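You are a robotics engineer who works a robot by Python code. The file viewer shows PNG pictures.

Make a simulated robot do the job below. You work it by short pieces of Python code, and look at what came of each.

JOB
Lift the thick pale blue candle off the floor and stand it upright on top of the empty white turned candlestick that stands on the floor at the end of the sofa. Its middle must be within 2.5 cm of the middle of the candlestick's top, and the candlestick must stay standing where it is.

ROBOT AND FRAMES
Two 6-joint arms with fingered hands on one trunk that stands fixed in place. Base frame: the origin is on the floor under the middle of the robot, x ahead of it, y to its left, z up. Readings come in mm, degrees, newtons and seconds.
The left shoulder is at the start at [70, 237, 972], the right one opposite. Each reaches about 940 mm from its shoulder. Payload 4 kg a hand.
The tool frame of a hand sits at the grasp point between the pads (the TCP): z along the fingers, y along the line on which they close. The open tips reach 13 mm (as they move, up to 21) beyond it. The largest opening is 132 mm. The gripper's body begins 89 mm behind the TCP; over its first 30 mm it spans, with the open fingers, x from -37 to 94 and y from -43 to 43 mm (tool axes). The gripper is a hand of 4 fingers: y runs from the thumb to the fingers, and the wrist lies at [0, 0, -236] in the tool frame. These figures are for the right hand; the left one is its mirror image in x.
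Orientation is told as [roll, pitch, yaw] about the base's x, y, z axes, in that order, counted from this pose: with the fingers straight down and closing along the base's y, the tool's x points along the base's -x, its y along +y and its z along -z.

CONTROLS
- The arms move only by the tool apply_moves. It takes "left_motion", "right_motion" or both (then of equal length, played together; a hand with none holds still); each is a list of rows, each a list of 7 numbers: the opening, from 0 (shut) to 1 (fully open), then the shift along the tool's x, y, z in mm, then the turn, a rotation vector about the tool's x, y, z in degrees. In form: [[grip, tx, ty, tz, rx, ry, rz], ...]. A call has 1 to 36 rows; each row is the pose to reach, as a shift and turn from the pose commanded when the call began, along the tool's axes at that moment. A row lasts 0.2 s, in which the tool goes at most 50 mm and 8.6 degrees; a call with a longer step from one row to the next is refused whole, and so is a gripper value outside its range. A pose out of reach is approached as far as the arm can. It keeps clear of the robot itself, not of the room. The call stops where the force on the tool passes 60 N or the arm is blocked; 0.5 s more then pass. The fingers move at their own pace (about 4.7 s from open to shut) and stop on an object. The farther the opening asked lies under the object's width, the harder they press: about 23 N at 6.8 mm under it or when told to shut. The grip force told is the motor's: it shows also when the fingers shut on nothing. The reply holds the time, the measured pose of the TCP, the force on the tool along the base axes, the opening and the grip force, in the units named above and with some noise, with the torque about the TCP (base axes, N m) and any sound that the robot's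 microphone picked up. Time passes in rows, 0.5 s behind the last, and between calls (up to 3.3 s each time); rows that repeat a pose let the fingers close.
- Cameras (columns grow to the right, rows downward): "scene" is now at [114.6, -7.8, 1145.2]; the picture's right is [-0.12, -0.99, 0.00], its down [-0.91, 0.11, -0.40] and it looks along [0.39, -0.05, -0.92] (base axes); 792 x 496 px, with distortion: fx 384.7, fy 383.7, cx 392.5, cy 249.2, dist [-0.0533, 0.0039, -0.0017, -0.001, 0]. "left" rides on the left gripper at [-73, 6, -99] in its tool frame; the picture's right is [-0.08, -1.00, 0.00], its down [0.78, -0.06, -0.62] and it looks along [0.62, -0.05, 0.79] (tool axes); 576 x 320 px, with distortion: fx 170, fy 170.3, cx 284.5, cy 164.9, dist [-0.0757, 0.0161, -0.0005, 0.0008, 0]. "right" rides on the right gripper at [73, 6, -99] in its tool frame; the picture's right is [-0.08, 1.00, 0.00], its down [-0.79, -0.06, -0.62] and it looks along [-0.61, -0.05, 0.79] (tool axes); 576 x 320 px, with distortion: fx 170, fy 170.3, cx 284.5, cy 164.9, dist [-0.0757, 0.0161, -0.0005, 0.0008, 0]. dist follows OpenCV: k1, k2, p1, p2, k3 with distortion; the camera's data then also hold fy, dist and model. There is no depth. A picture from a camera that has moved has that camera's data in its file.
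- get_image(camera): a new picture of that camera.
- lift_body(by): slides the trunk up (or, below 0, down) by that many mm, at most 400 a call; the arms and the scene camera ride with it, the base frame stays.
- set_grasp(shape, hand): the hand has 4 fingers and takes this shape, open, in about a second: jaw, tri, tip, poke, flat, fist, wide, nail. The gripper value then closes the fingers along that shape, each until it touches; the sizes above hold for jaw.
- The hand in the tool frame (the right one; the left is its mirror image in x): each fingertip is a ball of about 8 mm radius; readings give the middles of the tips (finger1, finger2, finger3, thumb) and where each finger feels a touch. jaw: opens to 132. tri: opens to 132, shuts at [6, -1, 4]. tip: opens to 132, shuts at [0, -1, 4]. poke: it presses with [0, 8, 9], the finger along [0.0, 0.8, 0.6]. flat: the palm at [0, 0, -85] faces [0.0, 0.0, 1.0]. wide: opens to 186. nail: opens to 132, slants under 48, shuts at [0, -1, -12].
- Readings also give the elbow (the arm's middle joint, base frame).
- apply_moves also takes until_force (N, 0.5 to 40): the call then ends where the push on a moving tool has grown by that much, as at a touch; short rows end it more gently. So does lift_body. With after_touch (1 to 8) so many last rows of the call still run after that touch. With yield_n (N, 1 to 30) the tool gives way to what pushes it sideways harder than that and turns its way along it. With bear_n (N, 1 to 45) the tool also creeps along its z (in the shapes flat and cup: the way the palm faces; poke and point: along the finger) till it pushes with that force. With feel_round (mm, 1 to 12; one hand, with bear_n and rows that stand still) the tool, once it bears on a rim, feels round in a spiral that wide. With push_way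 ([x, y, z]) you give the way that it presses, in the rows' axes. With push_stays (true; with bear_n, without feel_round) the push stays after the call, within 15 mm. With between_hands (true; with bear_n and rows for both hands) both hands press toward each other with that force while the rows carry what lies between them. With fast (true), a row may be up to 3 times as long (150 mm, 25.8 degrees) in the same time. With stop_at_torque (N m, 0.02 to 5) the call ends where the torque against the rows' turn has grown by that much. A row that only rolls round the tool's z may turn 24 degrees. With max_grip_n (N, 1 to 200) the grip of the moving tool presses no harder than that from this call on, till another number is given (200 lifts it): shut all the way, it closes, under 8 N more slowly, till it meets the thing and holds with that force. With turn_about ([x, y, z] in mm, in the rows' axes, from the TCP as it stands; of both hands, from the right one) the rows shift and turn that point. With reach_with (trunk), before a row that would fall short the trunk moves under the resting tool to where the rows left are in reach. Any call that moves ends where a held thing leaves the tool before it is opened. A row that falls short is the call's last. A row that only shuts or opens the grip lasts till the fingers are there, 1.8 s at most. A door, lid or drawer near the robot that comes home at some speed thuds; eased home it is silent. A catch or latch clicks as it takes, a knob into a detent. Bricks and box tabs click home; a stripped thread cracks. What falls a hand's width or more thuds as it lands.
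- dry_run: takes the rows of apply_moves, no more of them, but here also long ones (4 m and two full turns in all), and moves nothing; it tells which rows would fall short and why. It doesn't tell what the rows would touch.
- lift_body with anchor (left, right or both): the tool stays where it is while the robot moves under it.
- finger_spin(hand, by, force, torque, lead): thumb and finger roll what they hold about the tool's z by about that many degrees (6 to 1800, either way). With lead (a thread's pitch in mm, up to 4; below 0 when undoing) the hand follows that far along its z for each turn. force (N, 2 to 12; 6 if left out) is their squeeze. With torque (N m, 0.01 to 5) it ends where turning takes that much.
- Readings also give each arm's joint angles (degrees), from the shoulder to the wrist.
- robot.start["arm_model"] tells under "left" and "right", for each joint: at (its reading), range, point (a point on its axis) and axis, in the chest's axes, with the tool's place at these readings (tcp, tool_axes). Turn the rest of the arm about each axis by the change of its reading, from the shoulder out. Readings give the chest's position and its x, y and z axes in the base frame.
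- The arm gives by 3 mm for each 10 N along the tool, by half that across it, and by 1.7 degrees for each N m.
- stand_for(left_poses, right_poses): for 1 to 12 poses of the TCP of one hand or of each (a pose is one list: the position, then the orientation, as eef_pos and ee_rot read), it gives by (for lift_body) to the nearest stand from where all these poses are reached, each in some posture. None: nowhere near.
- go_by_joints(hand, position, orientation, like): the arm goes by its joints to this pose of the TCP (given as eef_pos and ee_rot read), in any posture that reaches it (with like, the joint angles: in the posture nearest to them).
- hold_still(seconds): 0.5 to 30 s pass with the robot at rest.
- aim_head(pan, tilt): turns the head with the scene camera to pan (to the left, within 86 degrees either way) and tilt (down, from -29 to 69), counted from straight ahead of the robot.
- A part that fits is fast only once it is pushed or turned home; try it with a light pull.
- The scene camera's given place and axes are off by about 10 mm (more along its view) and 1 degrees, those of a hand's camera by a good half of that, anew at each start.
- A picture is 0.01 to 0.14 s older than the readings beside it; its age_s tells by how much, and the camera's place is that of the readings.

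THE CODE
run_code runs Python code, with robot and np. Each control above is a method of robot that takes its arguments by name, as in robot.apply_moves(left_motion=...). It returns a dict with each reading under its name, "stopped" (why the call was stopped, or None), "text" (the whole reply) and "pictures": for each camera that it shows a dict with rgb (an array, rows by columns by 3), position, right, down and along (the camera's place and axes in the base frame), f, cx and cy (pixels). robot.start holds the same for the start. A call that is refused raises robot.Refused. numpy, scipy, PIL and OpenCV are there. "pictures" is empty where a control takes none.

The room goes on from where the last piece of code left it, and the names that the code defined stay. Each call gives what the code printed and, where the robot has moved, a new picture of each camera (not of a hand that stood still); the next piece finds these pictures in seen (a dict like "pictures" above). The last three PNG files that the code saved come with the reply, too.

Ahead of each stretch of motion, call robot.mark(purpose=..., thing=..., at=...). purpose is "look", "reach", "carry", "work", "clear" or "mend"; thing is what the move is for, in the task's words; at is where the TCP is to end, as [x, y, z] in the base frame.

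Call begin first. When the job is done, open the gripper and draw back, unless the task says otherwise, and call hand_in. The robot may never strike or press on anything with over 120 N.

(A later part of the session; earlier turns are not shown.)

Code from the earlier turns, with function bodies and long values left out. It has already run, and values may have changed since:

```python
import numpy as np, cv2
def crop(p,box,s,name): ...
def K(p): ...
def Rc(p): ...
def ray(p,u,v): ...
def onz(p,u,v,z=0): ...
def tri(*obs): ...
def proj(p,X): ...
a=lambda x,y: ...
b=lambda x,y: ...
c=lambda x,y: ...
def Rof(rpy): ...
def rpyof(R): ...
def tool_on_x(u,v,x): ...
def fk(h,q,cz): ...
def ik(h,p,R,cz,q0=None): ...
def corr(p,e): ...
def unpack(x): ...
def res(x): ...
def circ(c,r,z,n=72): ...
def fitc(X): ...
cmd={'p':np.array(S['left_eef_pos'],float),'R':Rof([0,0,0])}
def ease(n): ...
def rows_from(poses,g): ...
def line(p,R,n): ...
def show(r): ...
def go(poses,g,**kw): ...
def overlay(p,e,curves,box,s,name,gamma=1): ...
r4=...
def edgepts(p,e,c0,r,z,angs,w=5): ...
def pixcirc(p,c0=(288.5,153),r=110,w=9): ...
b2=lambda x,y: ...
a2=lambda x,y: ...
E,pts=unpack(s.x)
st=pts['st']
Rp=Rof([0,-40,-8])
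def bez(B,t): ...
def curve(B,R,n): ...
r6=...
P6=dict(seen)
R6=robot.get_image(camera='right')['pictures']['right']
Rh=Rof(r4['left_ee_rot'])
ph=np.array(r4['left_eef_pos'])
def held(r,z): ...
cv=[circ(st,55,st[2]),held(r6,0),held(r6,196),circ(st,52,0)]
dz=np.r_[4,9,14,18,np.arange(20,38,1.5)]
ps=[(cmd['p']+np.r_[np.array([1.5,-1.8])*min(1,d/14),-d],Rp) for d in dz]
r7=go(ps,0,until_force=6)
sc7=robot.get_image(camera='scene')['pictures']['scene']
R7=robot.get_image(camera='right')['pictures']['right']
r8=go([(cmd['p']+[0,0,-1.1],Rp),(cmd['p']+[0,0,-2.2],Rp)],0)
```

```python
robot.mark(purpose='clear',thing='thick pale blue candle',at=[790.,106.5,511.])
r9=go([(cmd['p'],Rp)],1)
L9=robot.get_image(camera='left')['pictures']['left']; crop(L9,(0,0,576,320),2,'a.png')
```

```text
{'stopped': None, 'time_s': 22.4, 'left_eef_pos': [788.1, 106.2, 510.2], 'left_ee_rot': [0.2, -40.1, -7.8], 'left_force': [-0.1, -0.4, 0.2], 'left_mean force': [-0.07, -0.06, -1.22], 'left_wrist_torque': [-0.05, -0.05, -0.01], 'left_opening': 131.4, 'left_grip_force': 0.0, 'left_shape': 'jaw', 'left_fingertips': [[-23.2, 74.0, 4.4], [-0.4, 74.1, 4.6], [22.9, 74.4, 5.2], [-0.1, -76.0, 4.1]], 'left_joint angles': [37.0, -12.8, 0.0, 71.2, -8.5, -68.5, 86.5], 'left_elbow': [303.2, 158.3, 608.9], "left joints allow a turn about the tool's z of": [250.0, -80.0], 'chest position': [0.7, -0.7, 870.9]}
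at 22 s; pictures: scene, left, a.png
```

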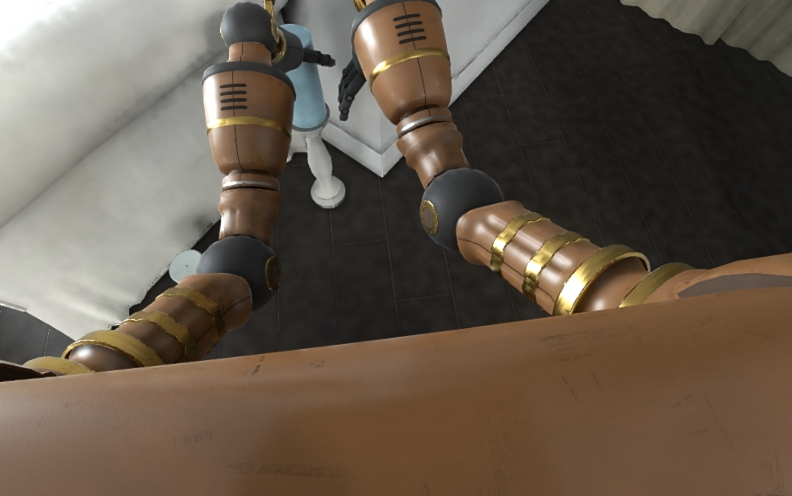

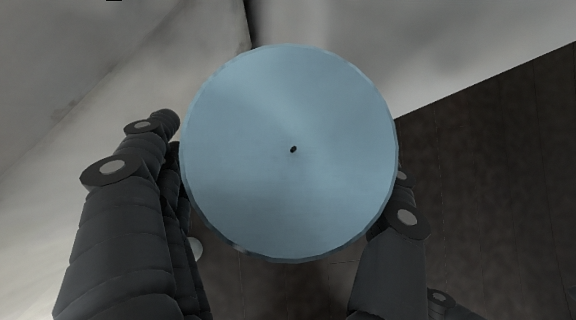

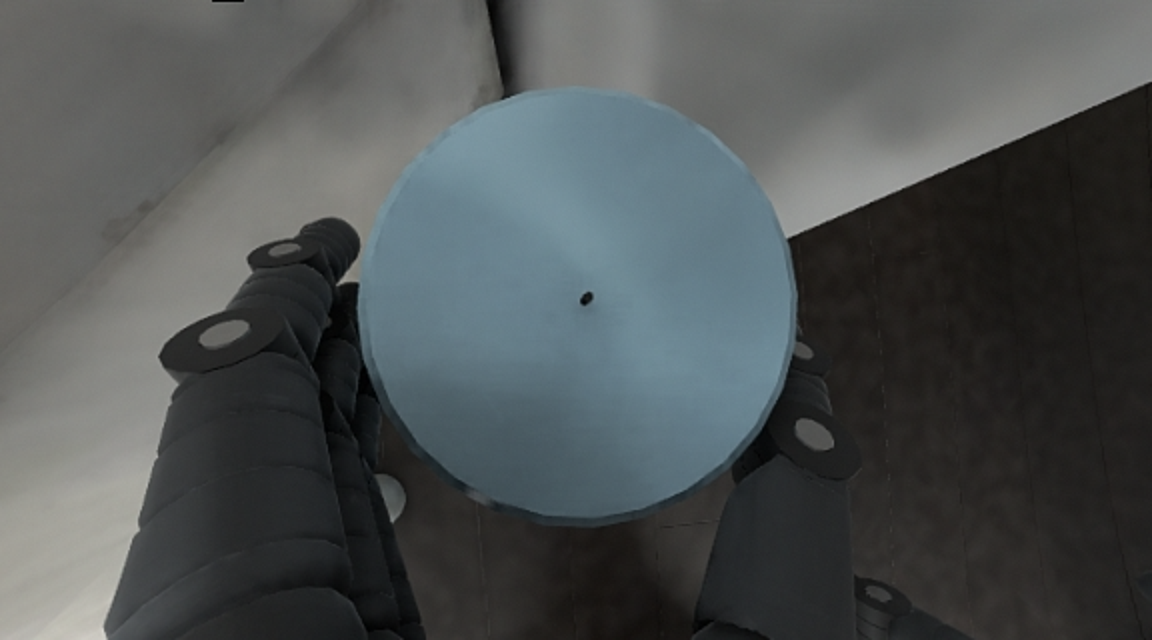

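```python
cmd['p']=np.array(r9['left_eef_pos'],float)
B=np.array([cmd['p'],cmd['p']-90*Rp[:,2],cmd['p']-150*Rp[:,2]+[0,10,0],[630,190,620]])
ps=curve(B,Rp,10)
d=robot.dry_run(left_motion=rows_from(ps,1)); print(d['text'])
print([ (Rp.T@(p-cmd['p'])).round().tolist() for p,_ in ps])
if d['text'].startswith('every row'):
    robot.mark(purpose='clear',thing='thick pale blue candle',at=[630.,190.,620.])
    r10=go(ps,1)
    scF=robot.get_image(camera='scene')['pictures']['scene']; LF=robot.get_image(camera='left')['pictures']['left']
    cv=[circ(st,52,359),circ(st,45,359),circ(st,45,359+195),circ(st,52,0),circ(pts['wt'],45,pts['wt'][2])]
    overlay(scF,E['scene'],cv,(240,0,380,220),5,'a.png'); overlay(LF,E['left'],cv,(150,0,576,250),3,'b.png')
```

```text
left hand would fall short: row 4, 5, 6, 7, 8, 9, 10 (row 4: the arm would meet the robot's body; short by 19.0 mm and 0.0 degrees; another posture of the arm reaches the last pose; with reach_with the robot looks for a place from which the rows are in reach)
left fingertips at the last pose, as now bent (base frame): [[662.0, 261.0, 628.0], [644.0, 263.0, 613.0], [627.0, 266.0, 598.0], [623.0, 115.0, 614.0]]
[[0.0, 0.0, -6.0], [0.0, 0.0, -23.0], [0.0, 1.0, -48.0], [2.0, 4.0, -79.0], [7.0, 10.0, -111.0], [16.0, 21.0, -141.0], [30.0, 34.0, -164.0], [44.0, 48.0, -180.0], [54.0, 57.0, -189.0], [58.0, 61.0, -192.0]]
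at 22 s; pictures: scene
```

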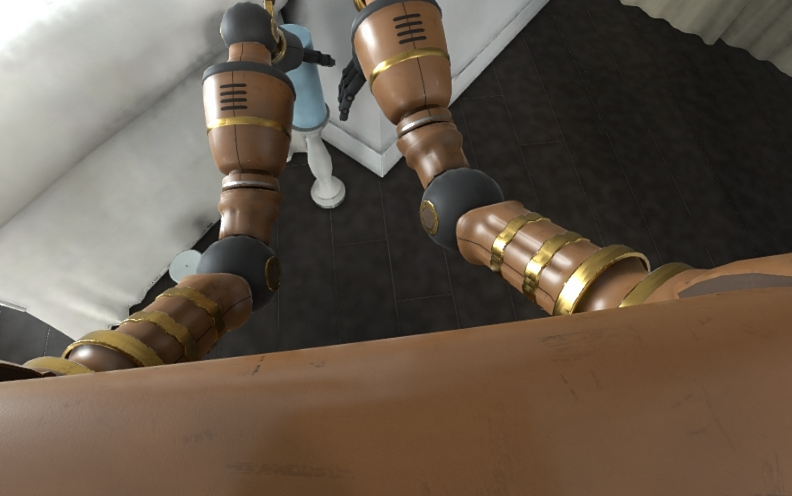

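```python
cc=np.array([793.,104.5])
def fingerclear(ps):
    m=1e9
    segs=[(x,np.array([[40,-93],[62,-57],[74,-22],[74,5]])) for x in(-23,0,23)]+[(0,np.array([[-37,-89],[-58,-54],[-72,-22],[-75,4]]))]
    F=np.vstack([np.c_[np.full(20,x),np.interp(np.linspace(-89,4,20),s_[:,1],s_[:,0]),np.linspace(-89,4,20)] for x,s_ in segs])
    for p,R in ps:
        W=F@R.T+p; dr=np.maximum(np.linalg.norm(W[:,:2]-cc,axis=1)-45,0); dz=np.maximum(W[:,2]-556,0)
        m=min(m,(np.hypot(dr,dz)-10).min())
    return m
cands={}
for yaw,end in ((-20,[640,210,590]),(-28,[650,220,600]),(-20,[650,200,560]),(-30,[670,210,620])):
    Re=Rof([0,-40,yaw]); end=np.array(end,float)
    B=np.array([cmd['p'],cmd['p']-55*Rp[:,2],cmd['p']-130*Re[:,2],end])
    ps=curve(B,Re,10); cands[(yaw,end[2])]=ps
    print(yaw,end,round(fingerclear(curve(B,Re,60)),1),robot.dry_run(left_motion=rows_from(ps,1))['text'])
```

```text
-20 [640. 210. 590.] 14.1 every row is in reach
left fingertips at the last pose, as now bent (base frame): [[686.0, 273.0, 598.0], [669.0, 279.0, 583.0], [653.0, 285.0, 568.0], [617.0, 138.0, 584.0]]
-28 [650. 220. 600.] 14.1 every row is in reach
left fingertips at the last pose, as now bent (base frame): [[704.0, 276.0, 608.0], [688.0, 284.0, 593.0], [673.0, 293.0, 578.0], [617.0, 152.0, 594.0]]
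-20 [650. 200. 560.] 14.1 every row is in reach
left fingertips at the last pose, as now bent (base frame): [[696.0, 263.0, 568.0], [679.0, 269.0, 553.0], [663.0, 275.0, 538.0], [627.0, 128.0, 554.0]]
-30 [670. 210. 620.] 14.1 every row is in reach
left fingertips at the last pose, as now bent (base frame): [[726.0, 264.0, 628.0], [711.0, 273.0, 613.0], [695.0, 282.0, 598.0], [635.0, 143.0, 614.0]]
at 22 s; pictures: scene
```

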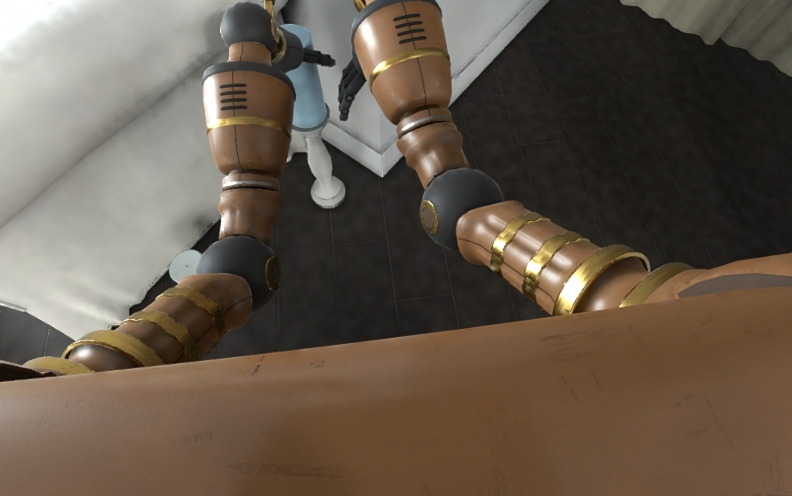

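```python
robot.mark(purpose='clear',thing='thick pale blue candle',at=[650.,220.,600.])
r10=go(cands[(-28,600.)],1)
scF=robot.get_image(camera='scene')['pictures']['scene']; LF=robot.get_image(camera='left')['pictures']['left']
cv=[circ(st,52,359),circ(st,45,359+195),circ(st,52,0),circ(pts['wt'],45,pts['wt'][2])]
overlay(scF,E['scene'],cv,(240,0,380,220),5,'a.png'); overlay(LF,E['left'],cv,(150,0,576,320),3,'b.png')
```

```text
{'stopped': None, 'time_s': 24.9, 'left_eef_pos': [651.0, 219.8, 596.4], 'left_ee_rot': [0.4, -39.9, -28.2], 'left_force': [-0.2, -0.6, -0.1], 'left_wrist_torque': [-0.03, 0.01, 0.02], 'left_opening': 131.4, 'left_grip_force': 0.0, 'left_shape': 'jaw', 'left_fingertips': [[-23.2, 74.0, 4.4], [-0.4, 74.1, 4.6], [22.9, 74.4, 5.2], [-0.1, -76.0, 4.1]], 'left_joint angles': [25.1, 11.3, 0.0, 108.7, 28.6, -95.5, 73.2], 'left_elbow': [244.8, 307.5, 564.5], "left joints allow a turn about the tool's z of": [240.0, -90.0], 'chest position': [0.6, -0.6, 870.9]}
at 25 s; pictures: scene, left, a.png, b.png
```

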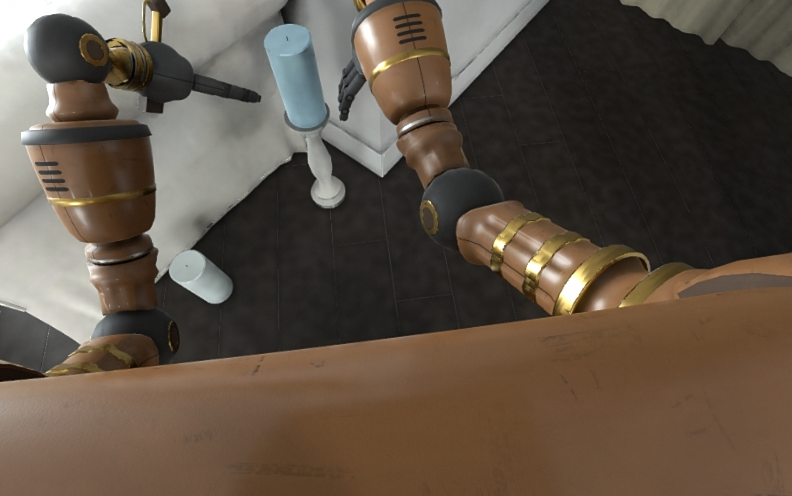

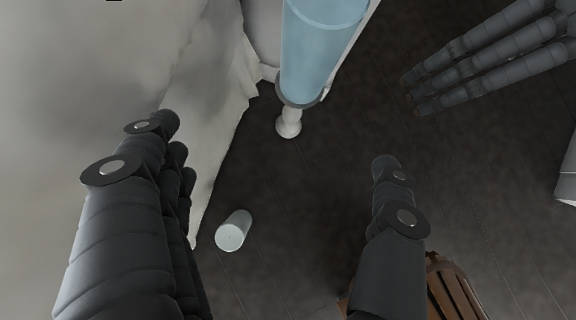

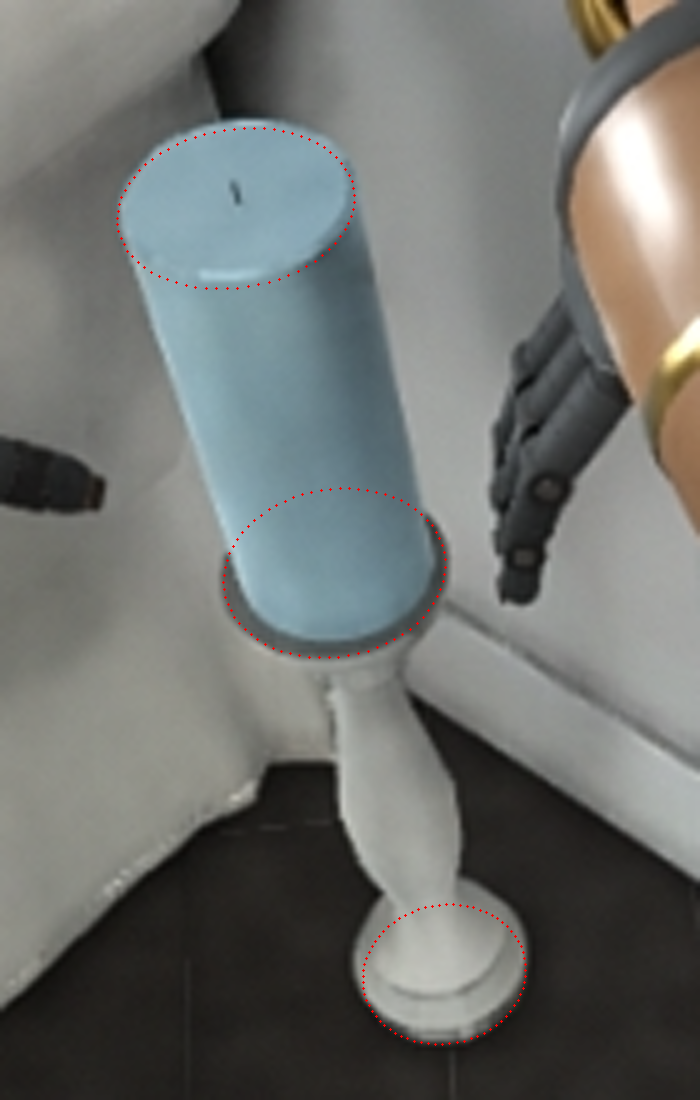

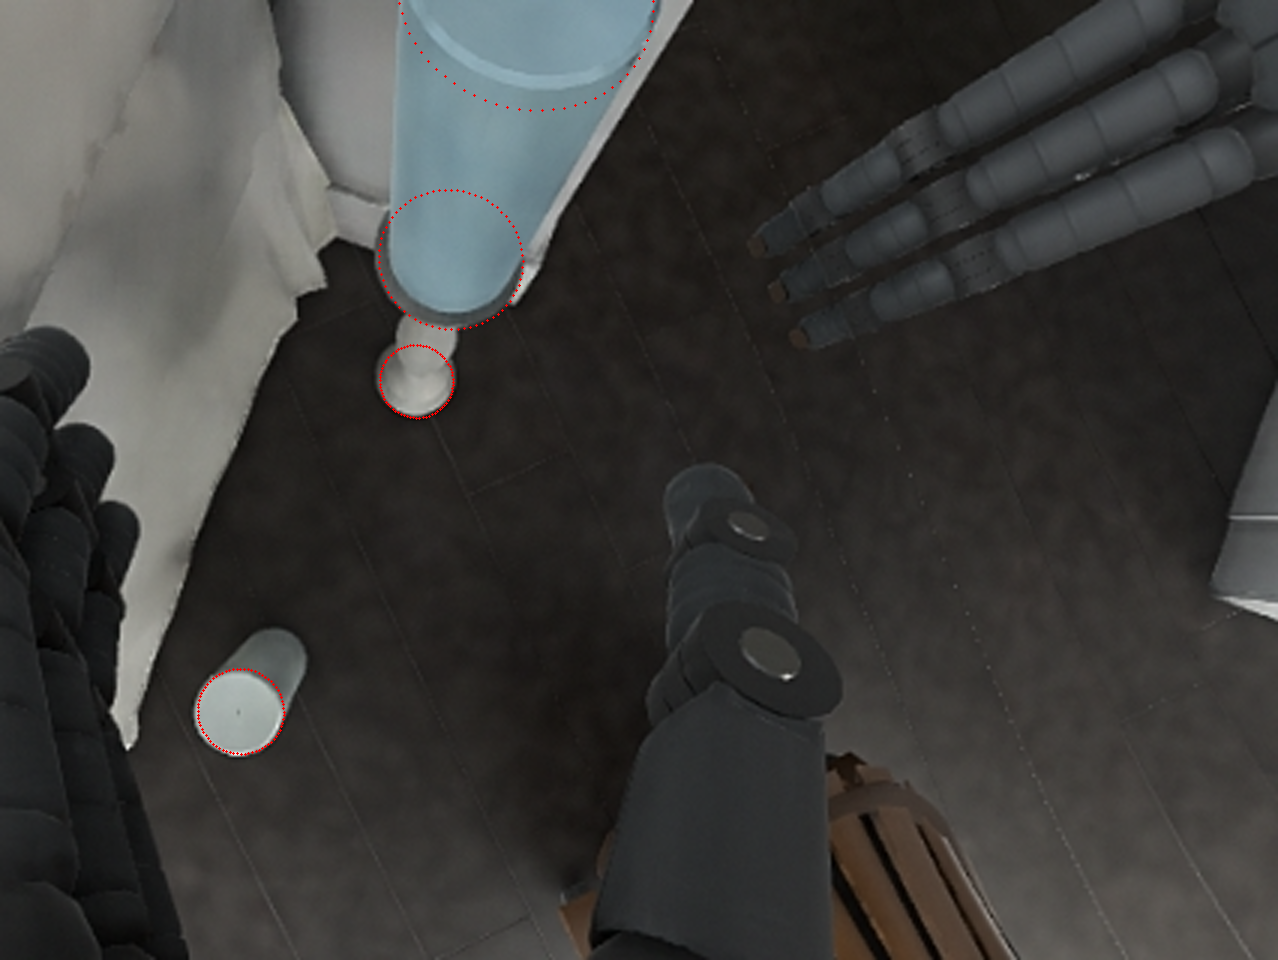

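Request:
hand_in()

```text
Handed in.
```

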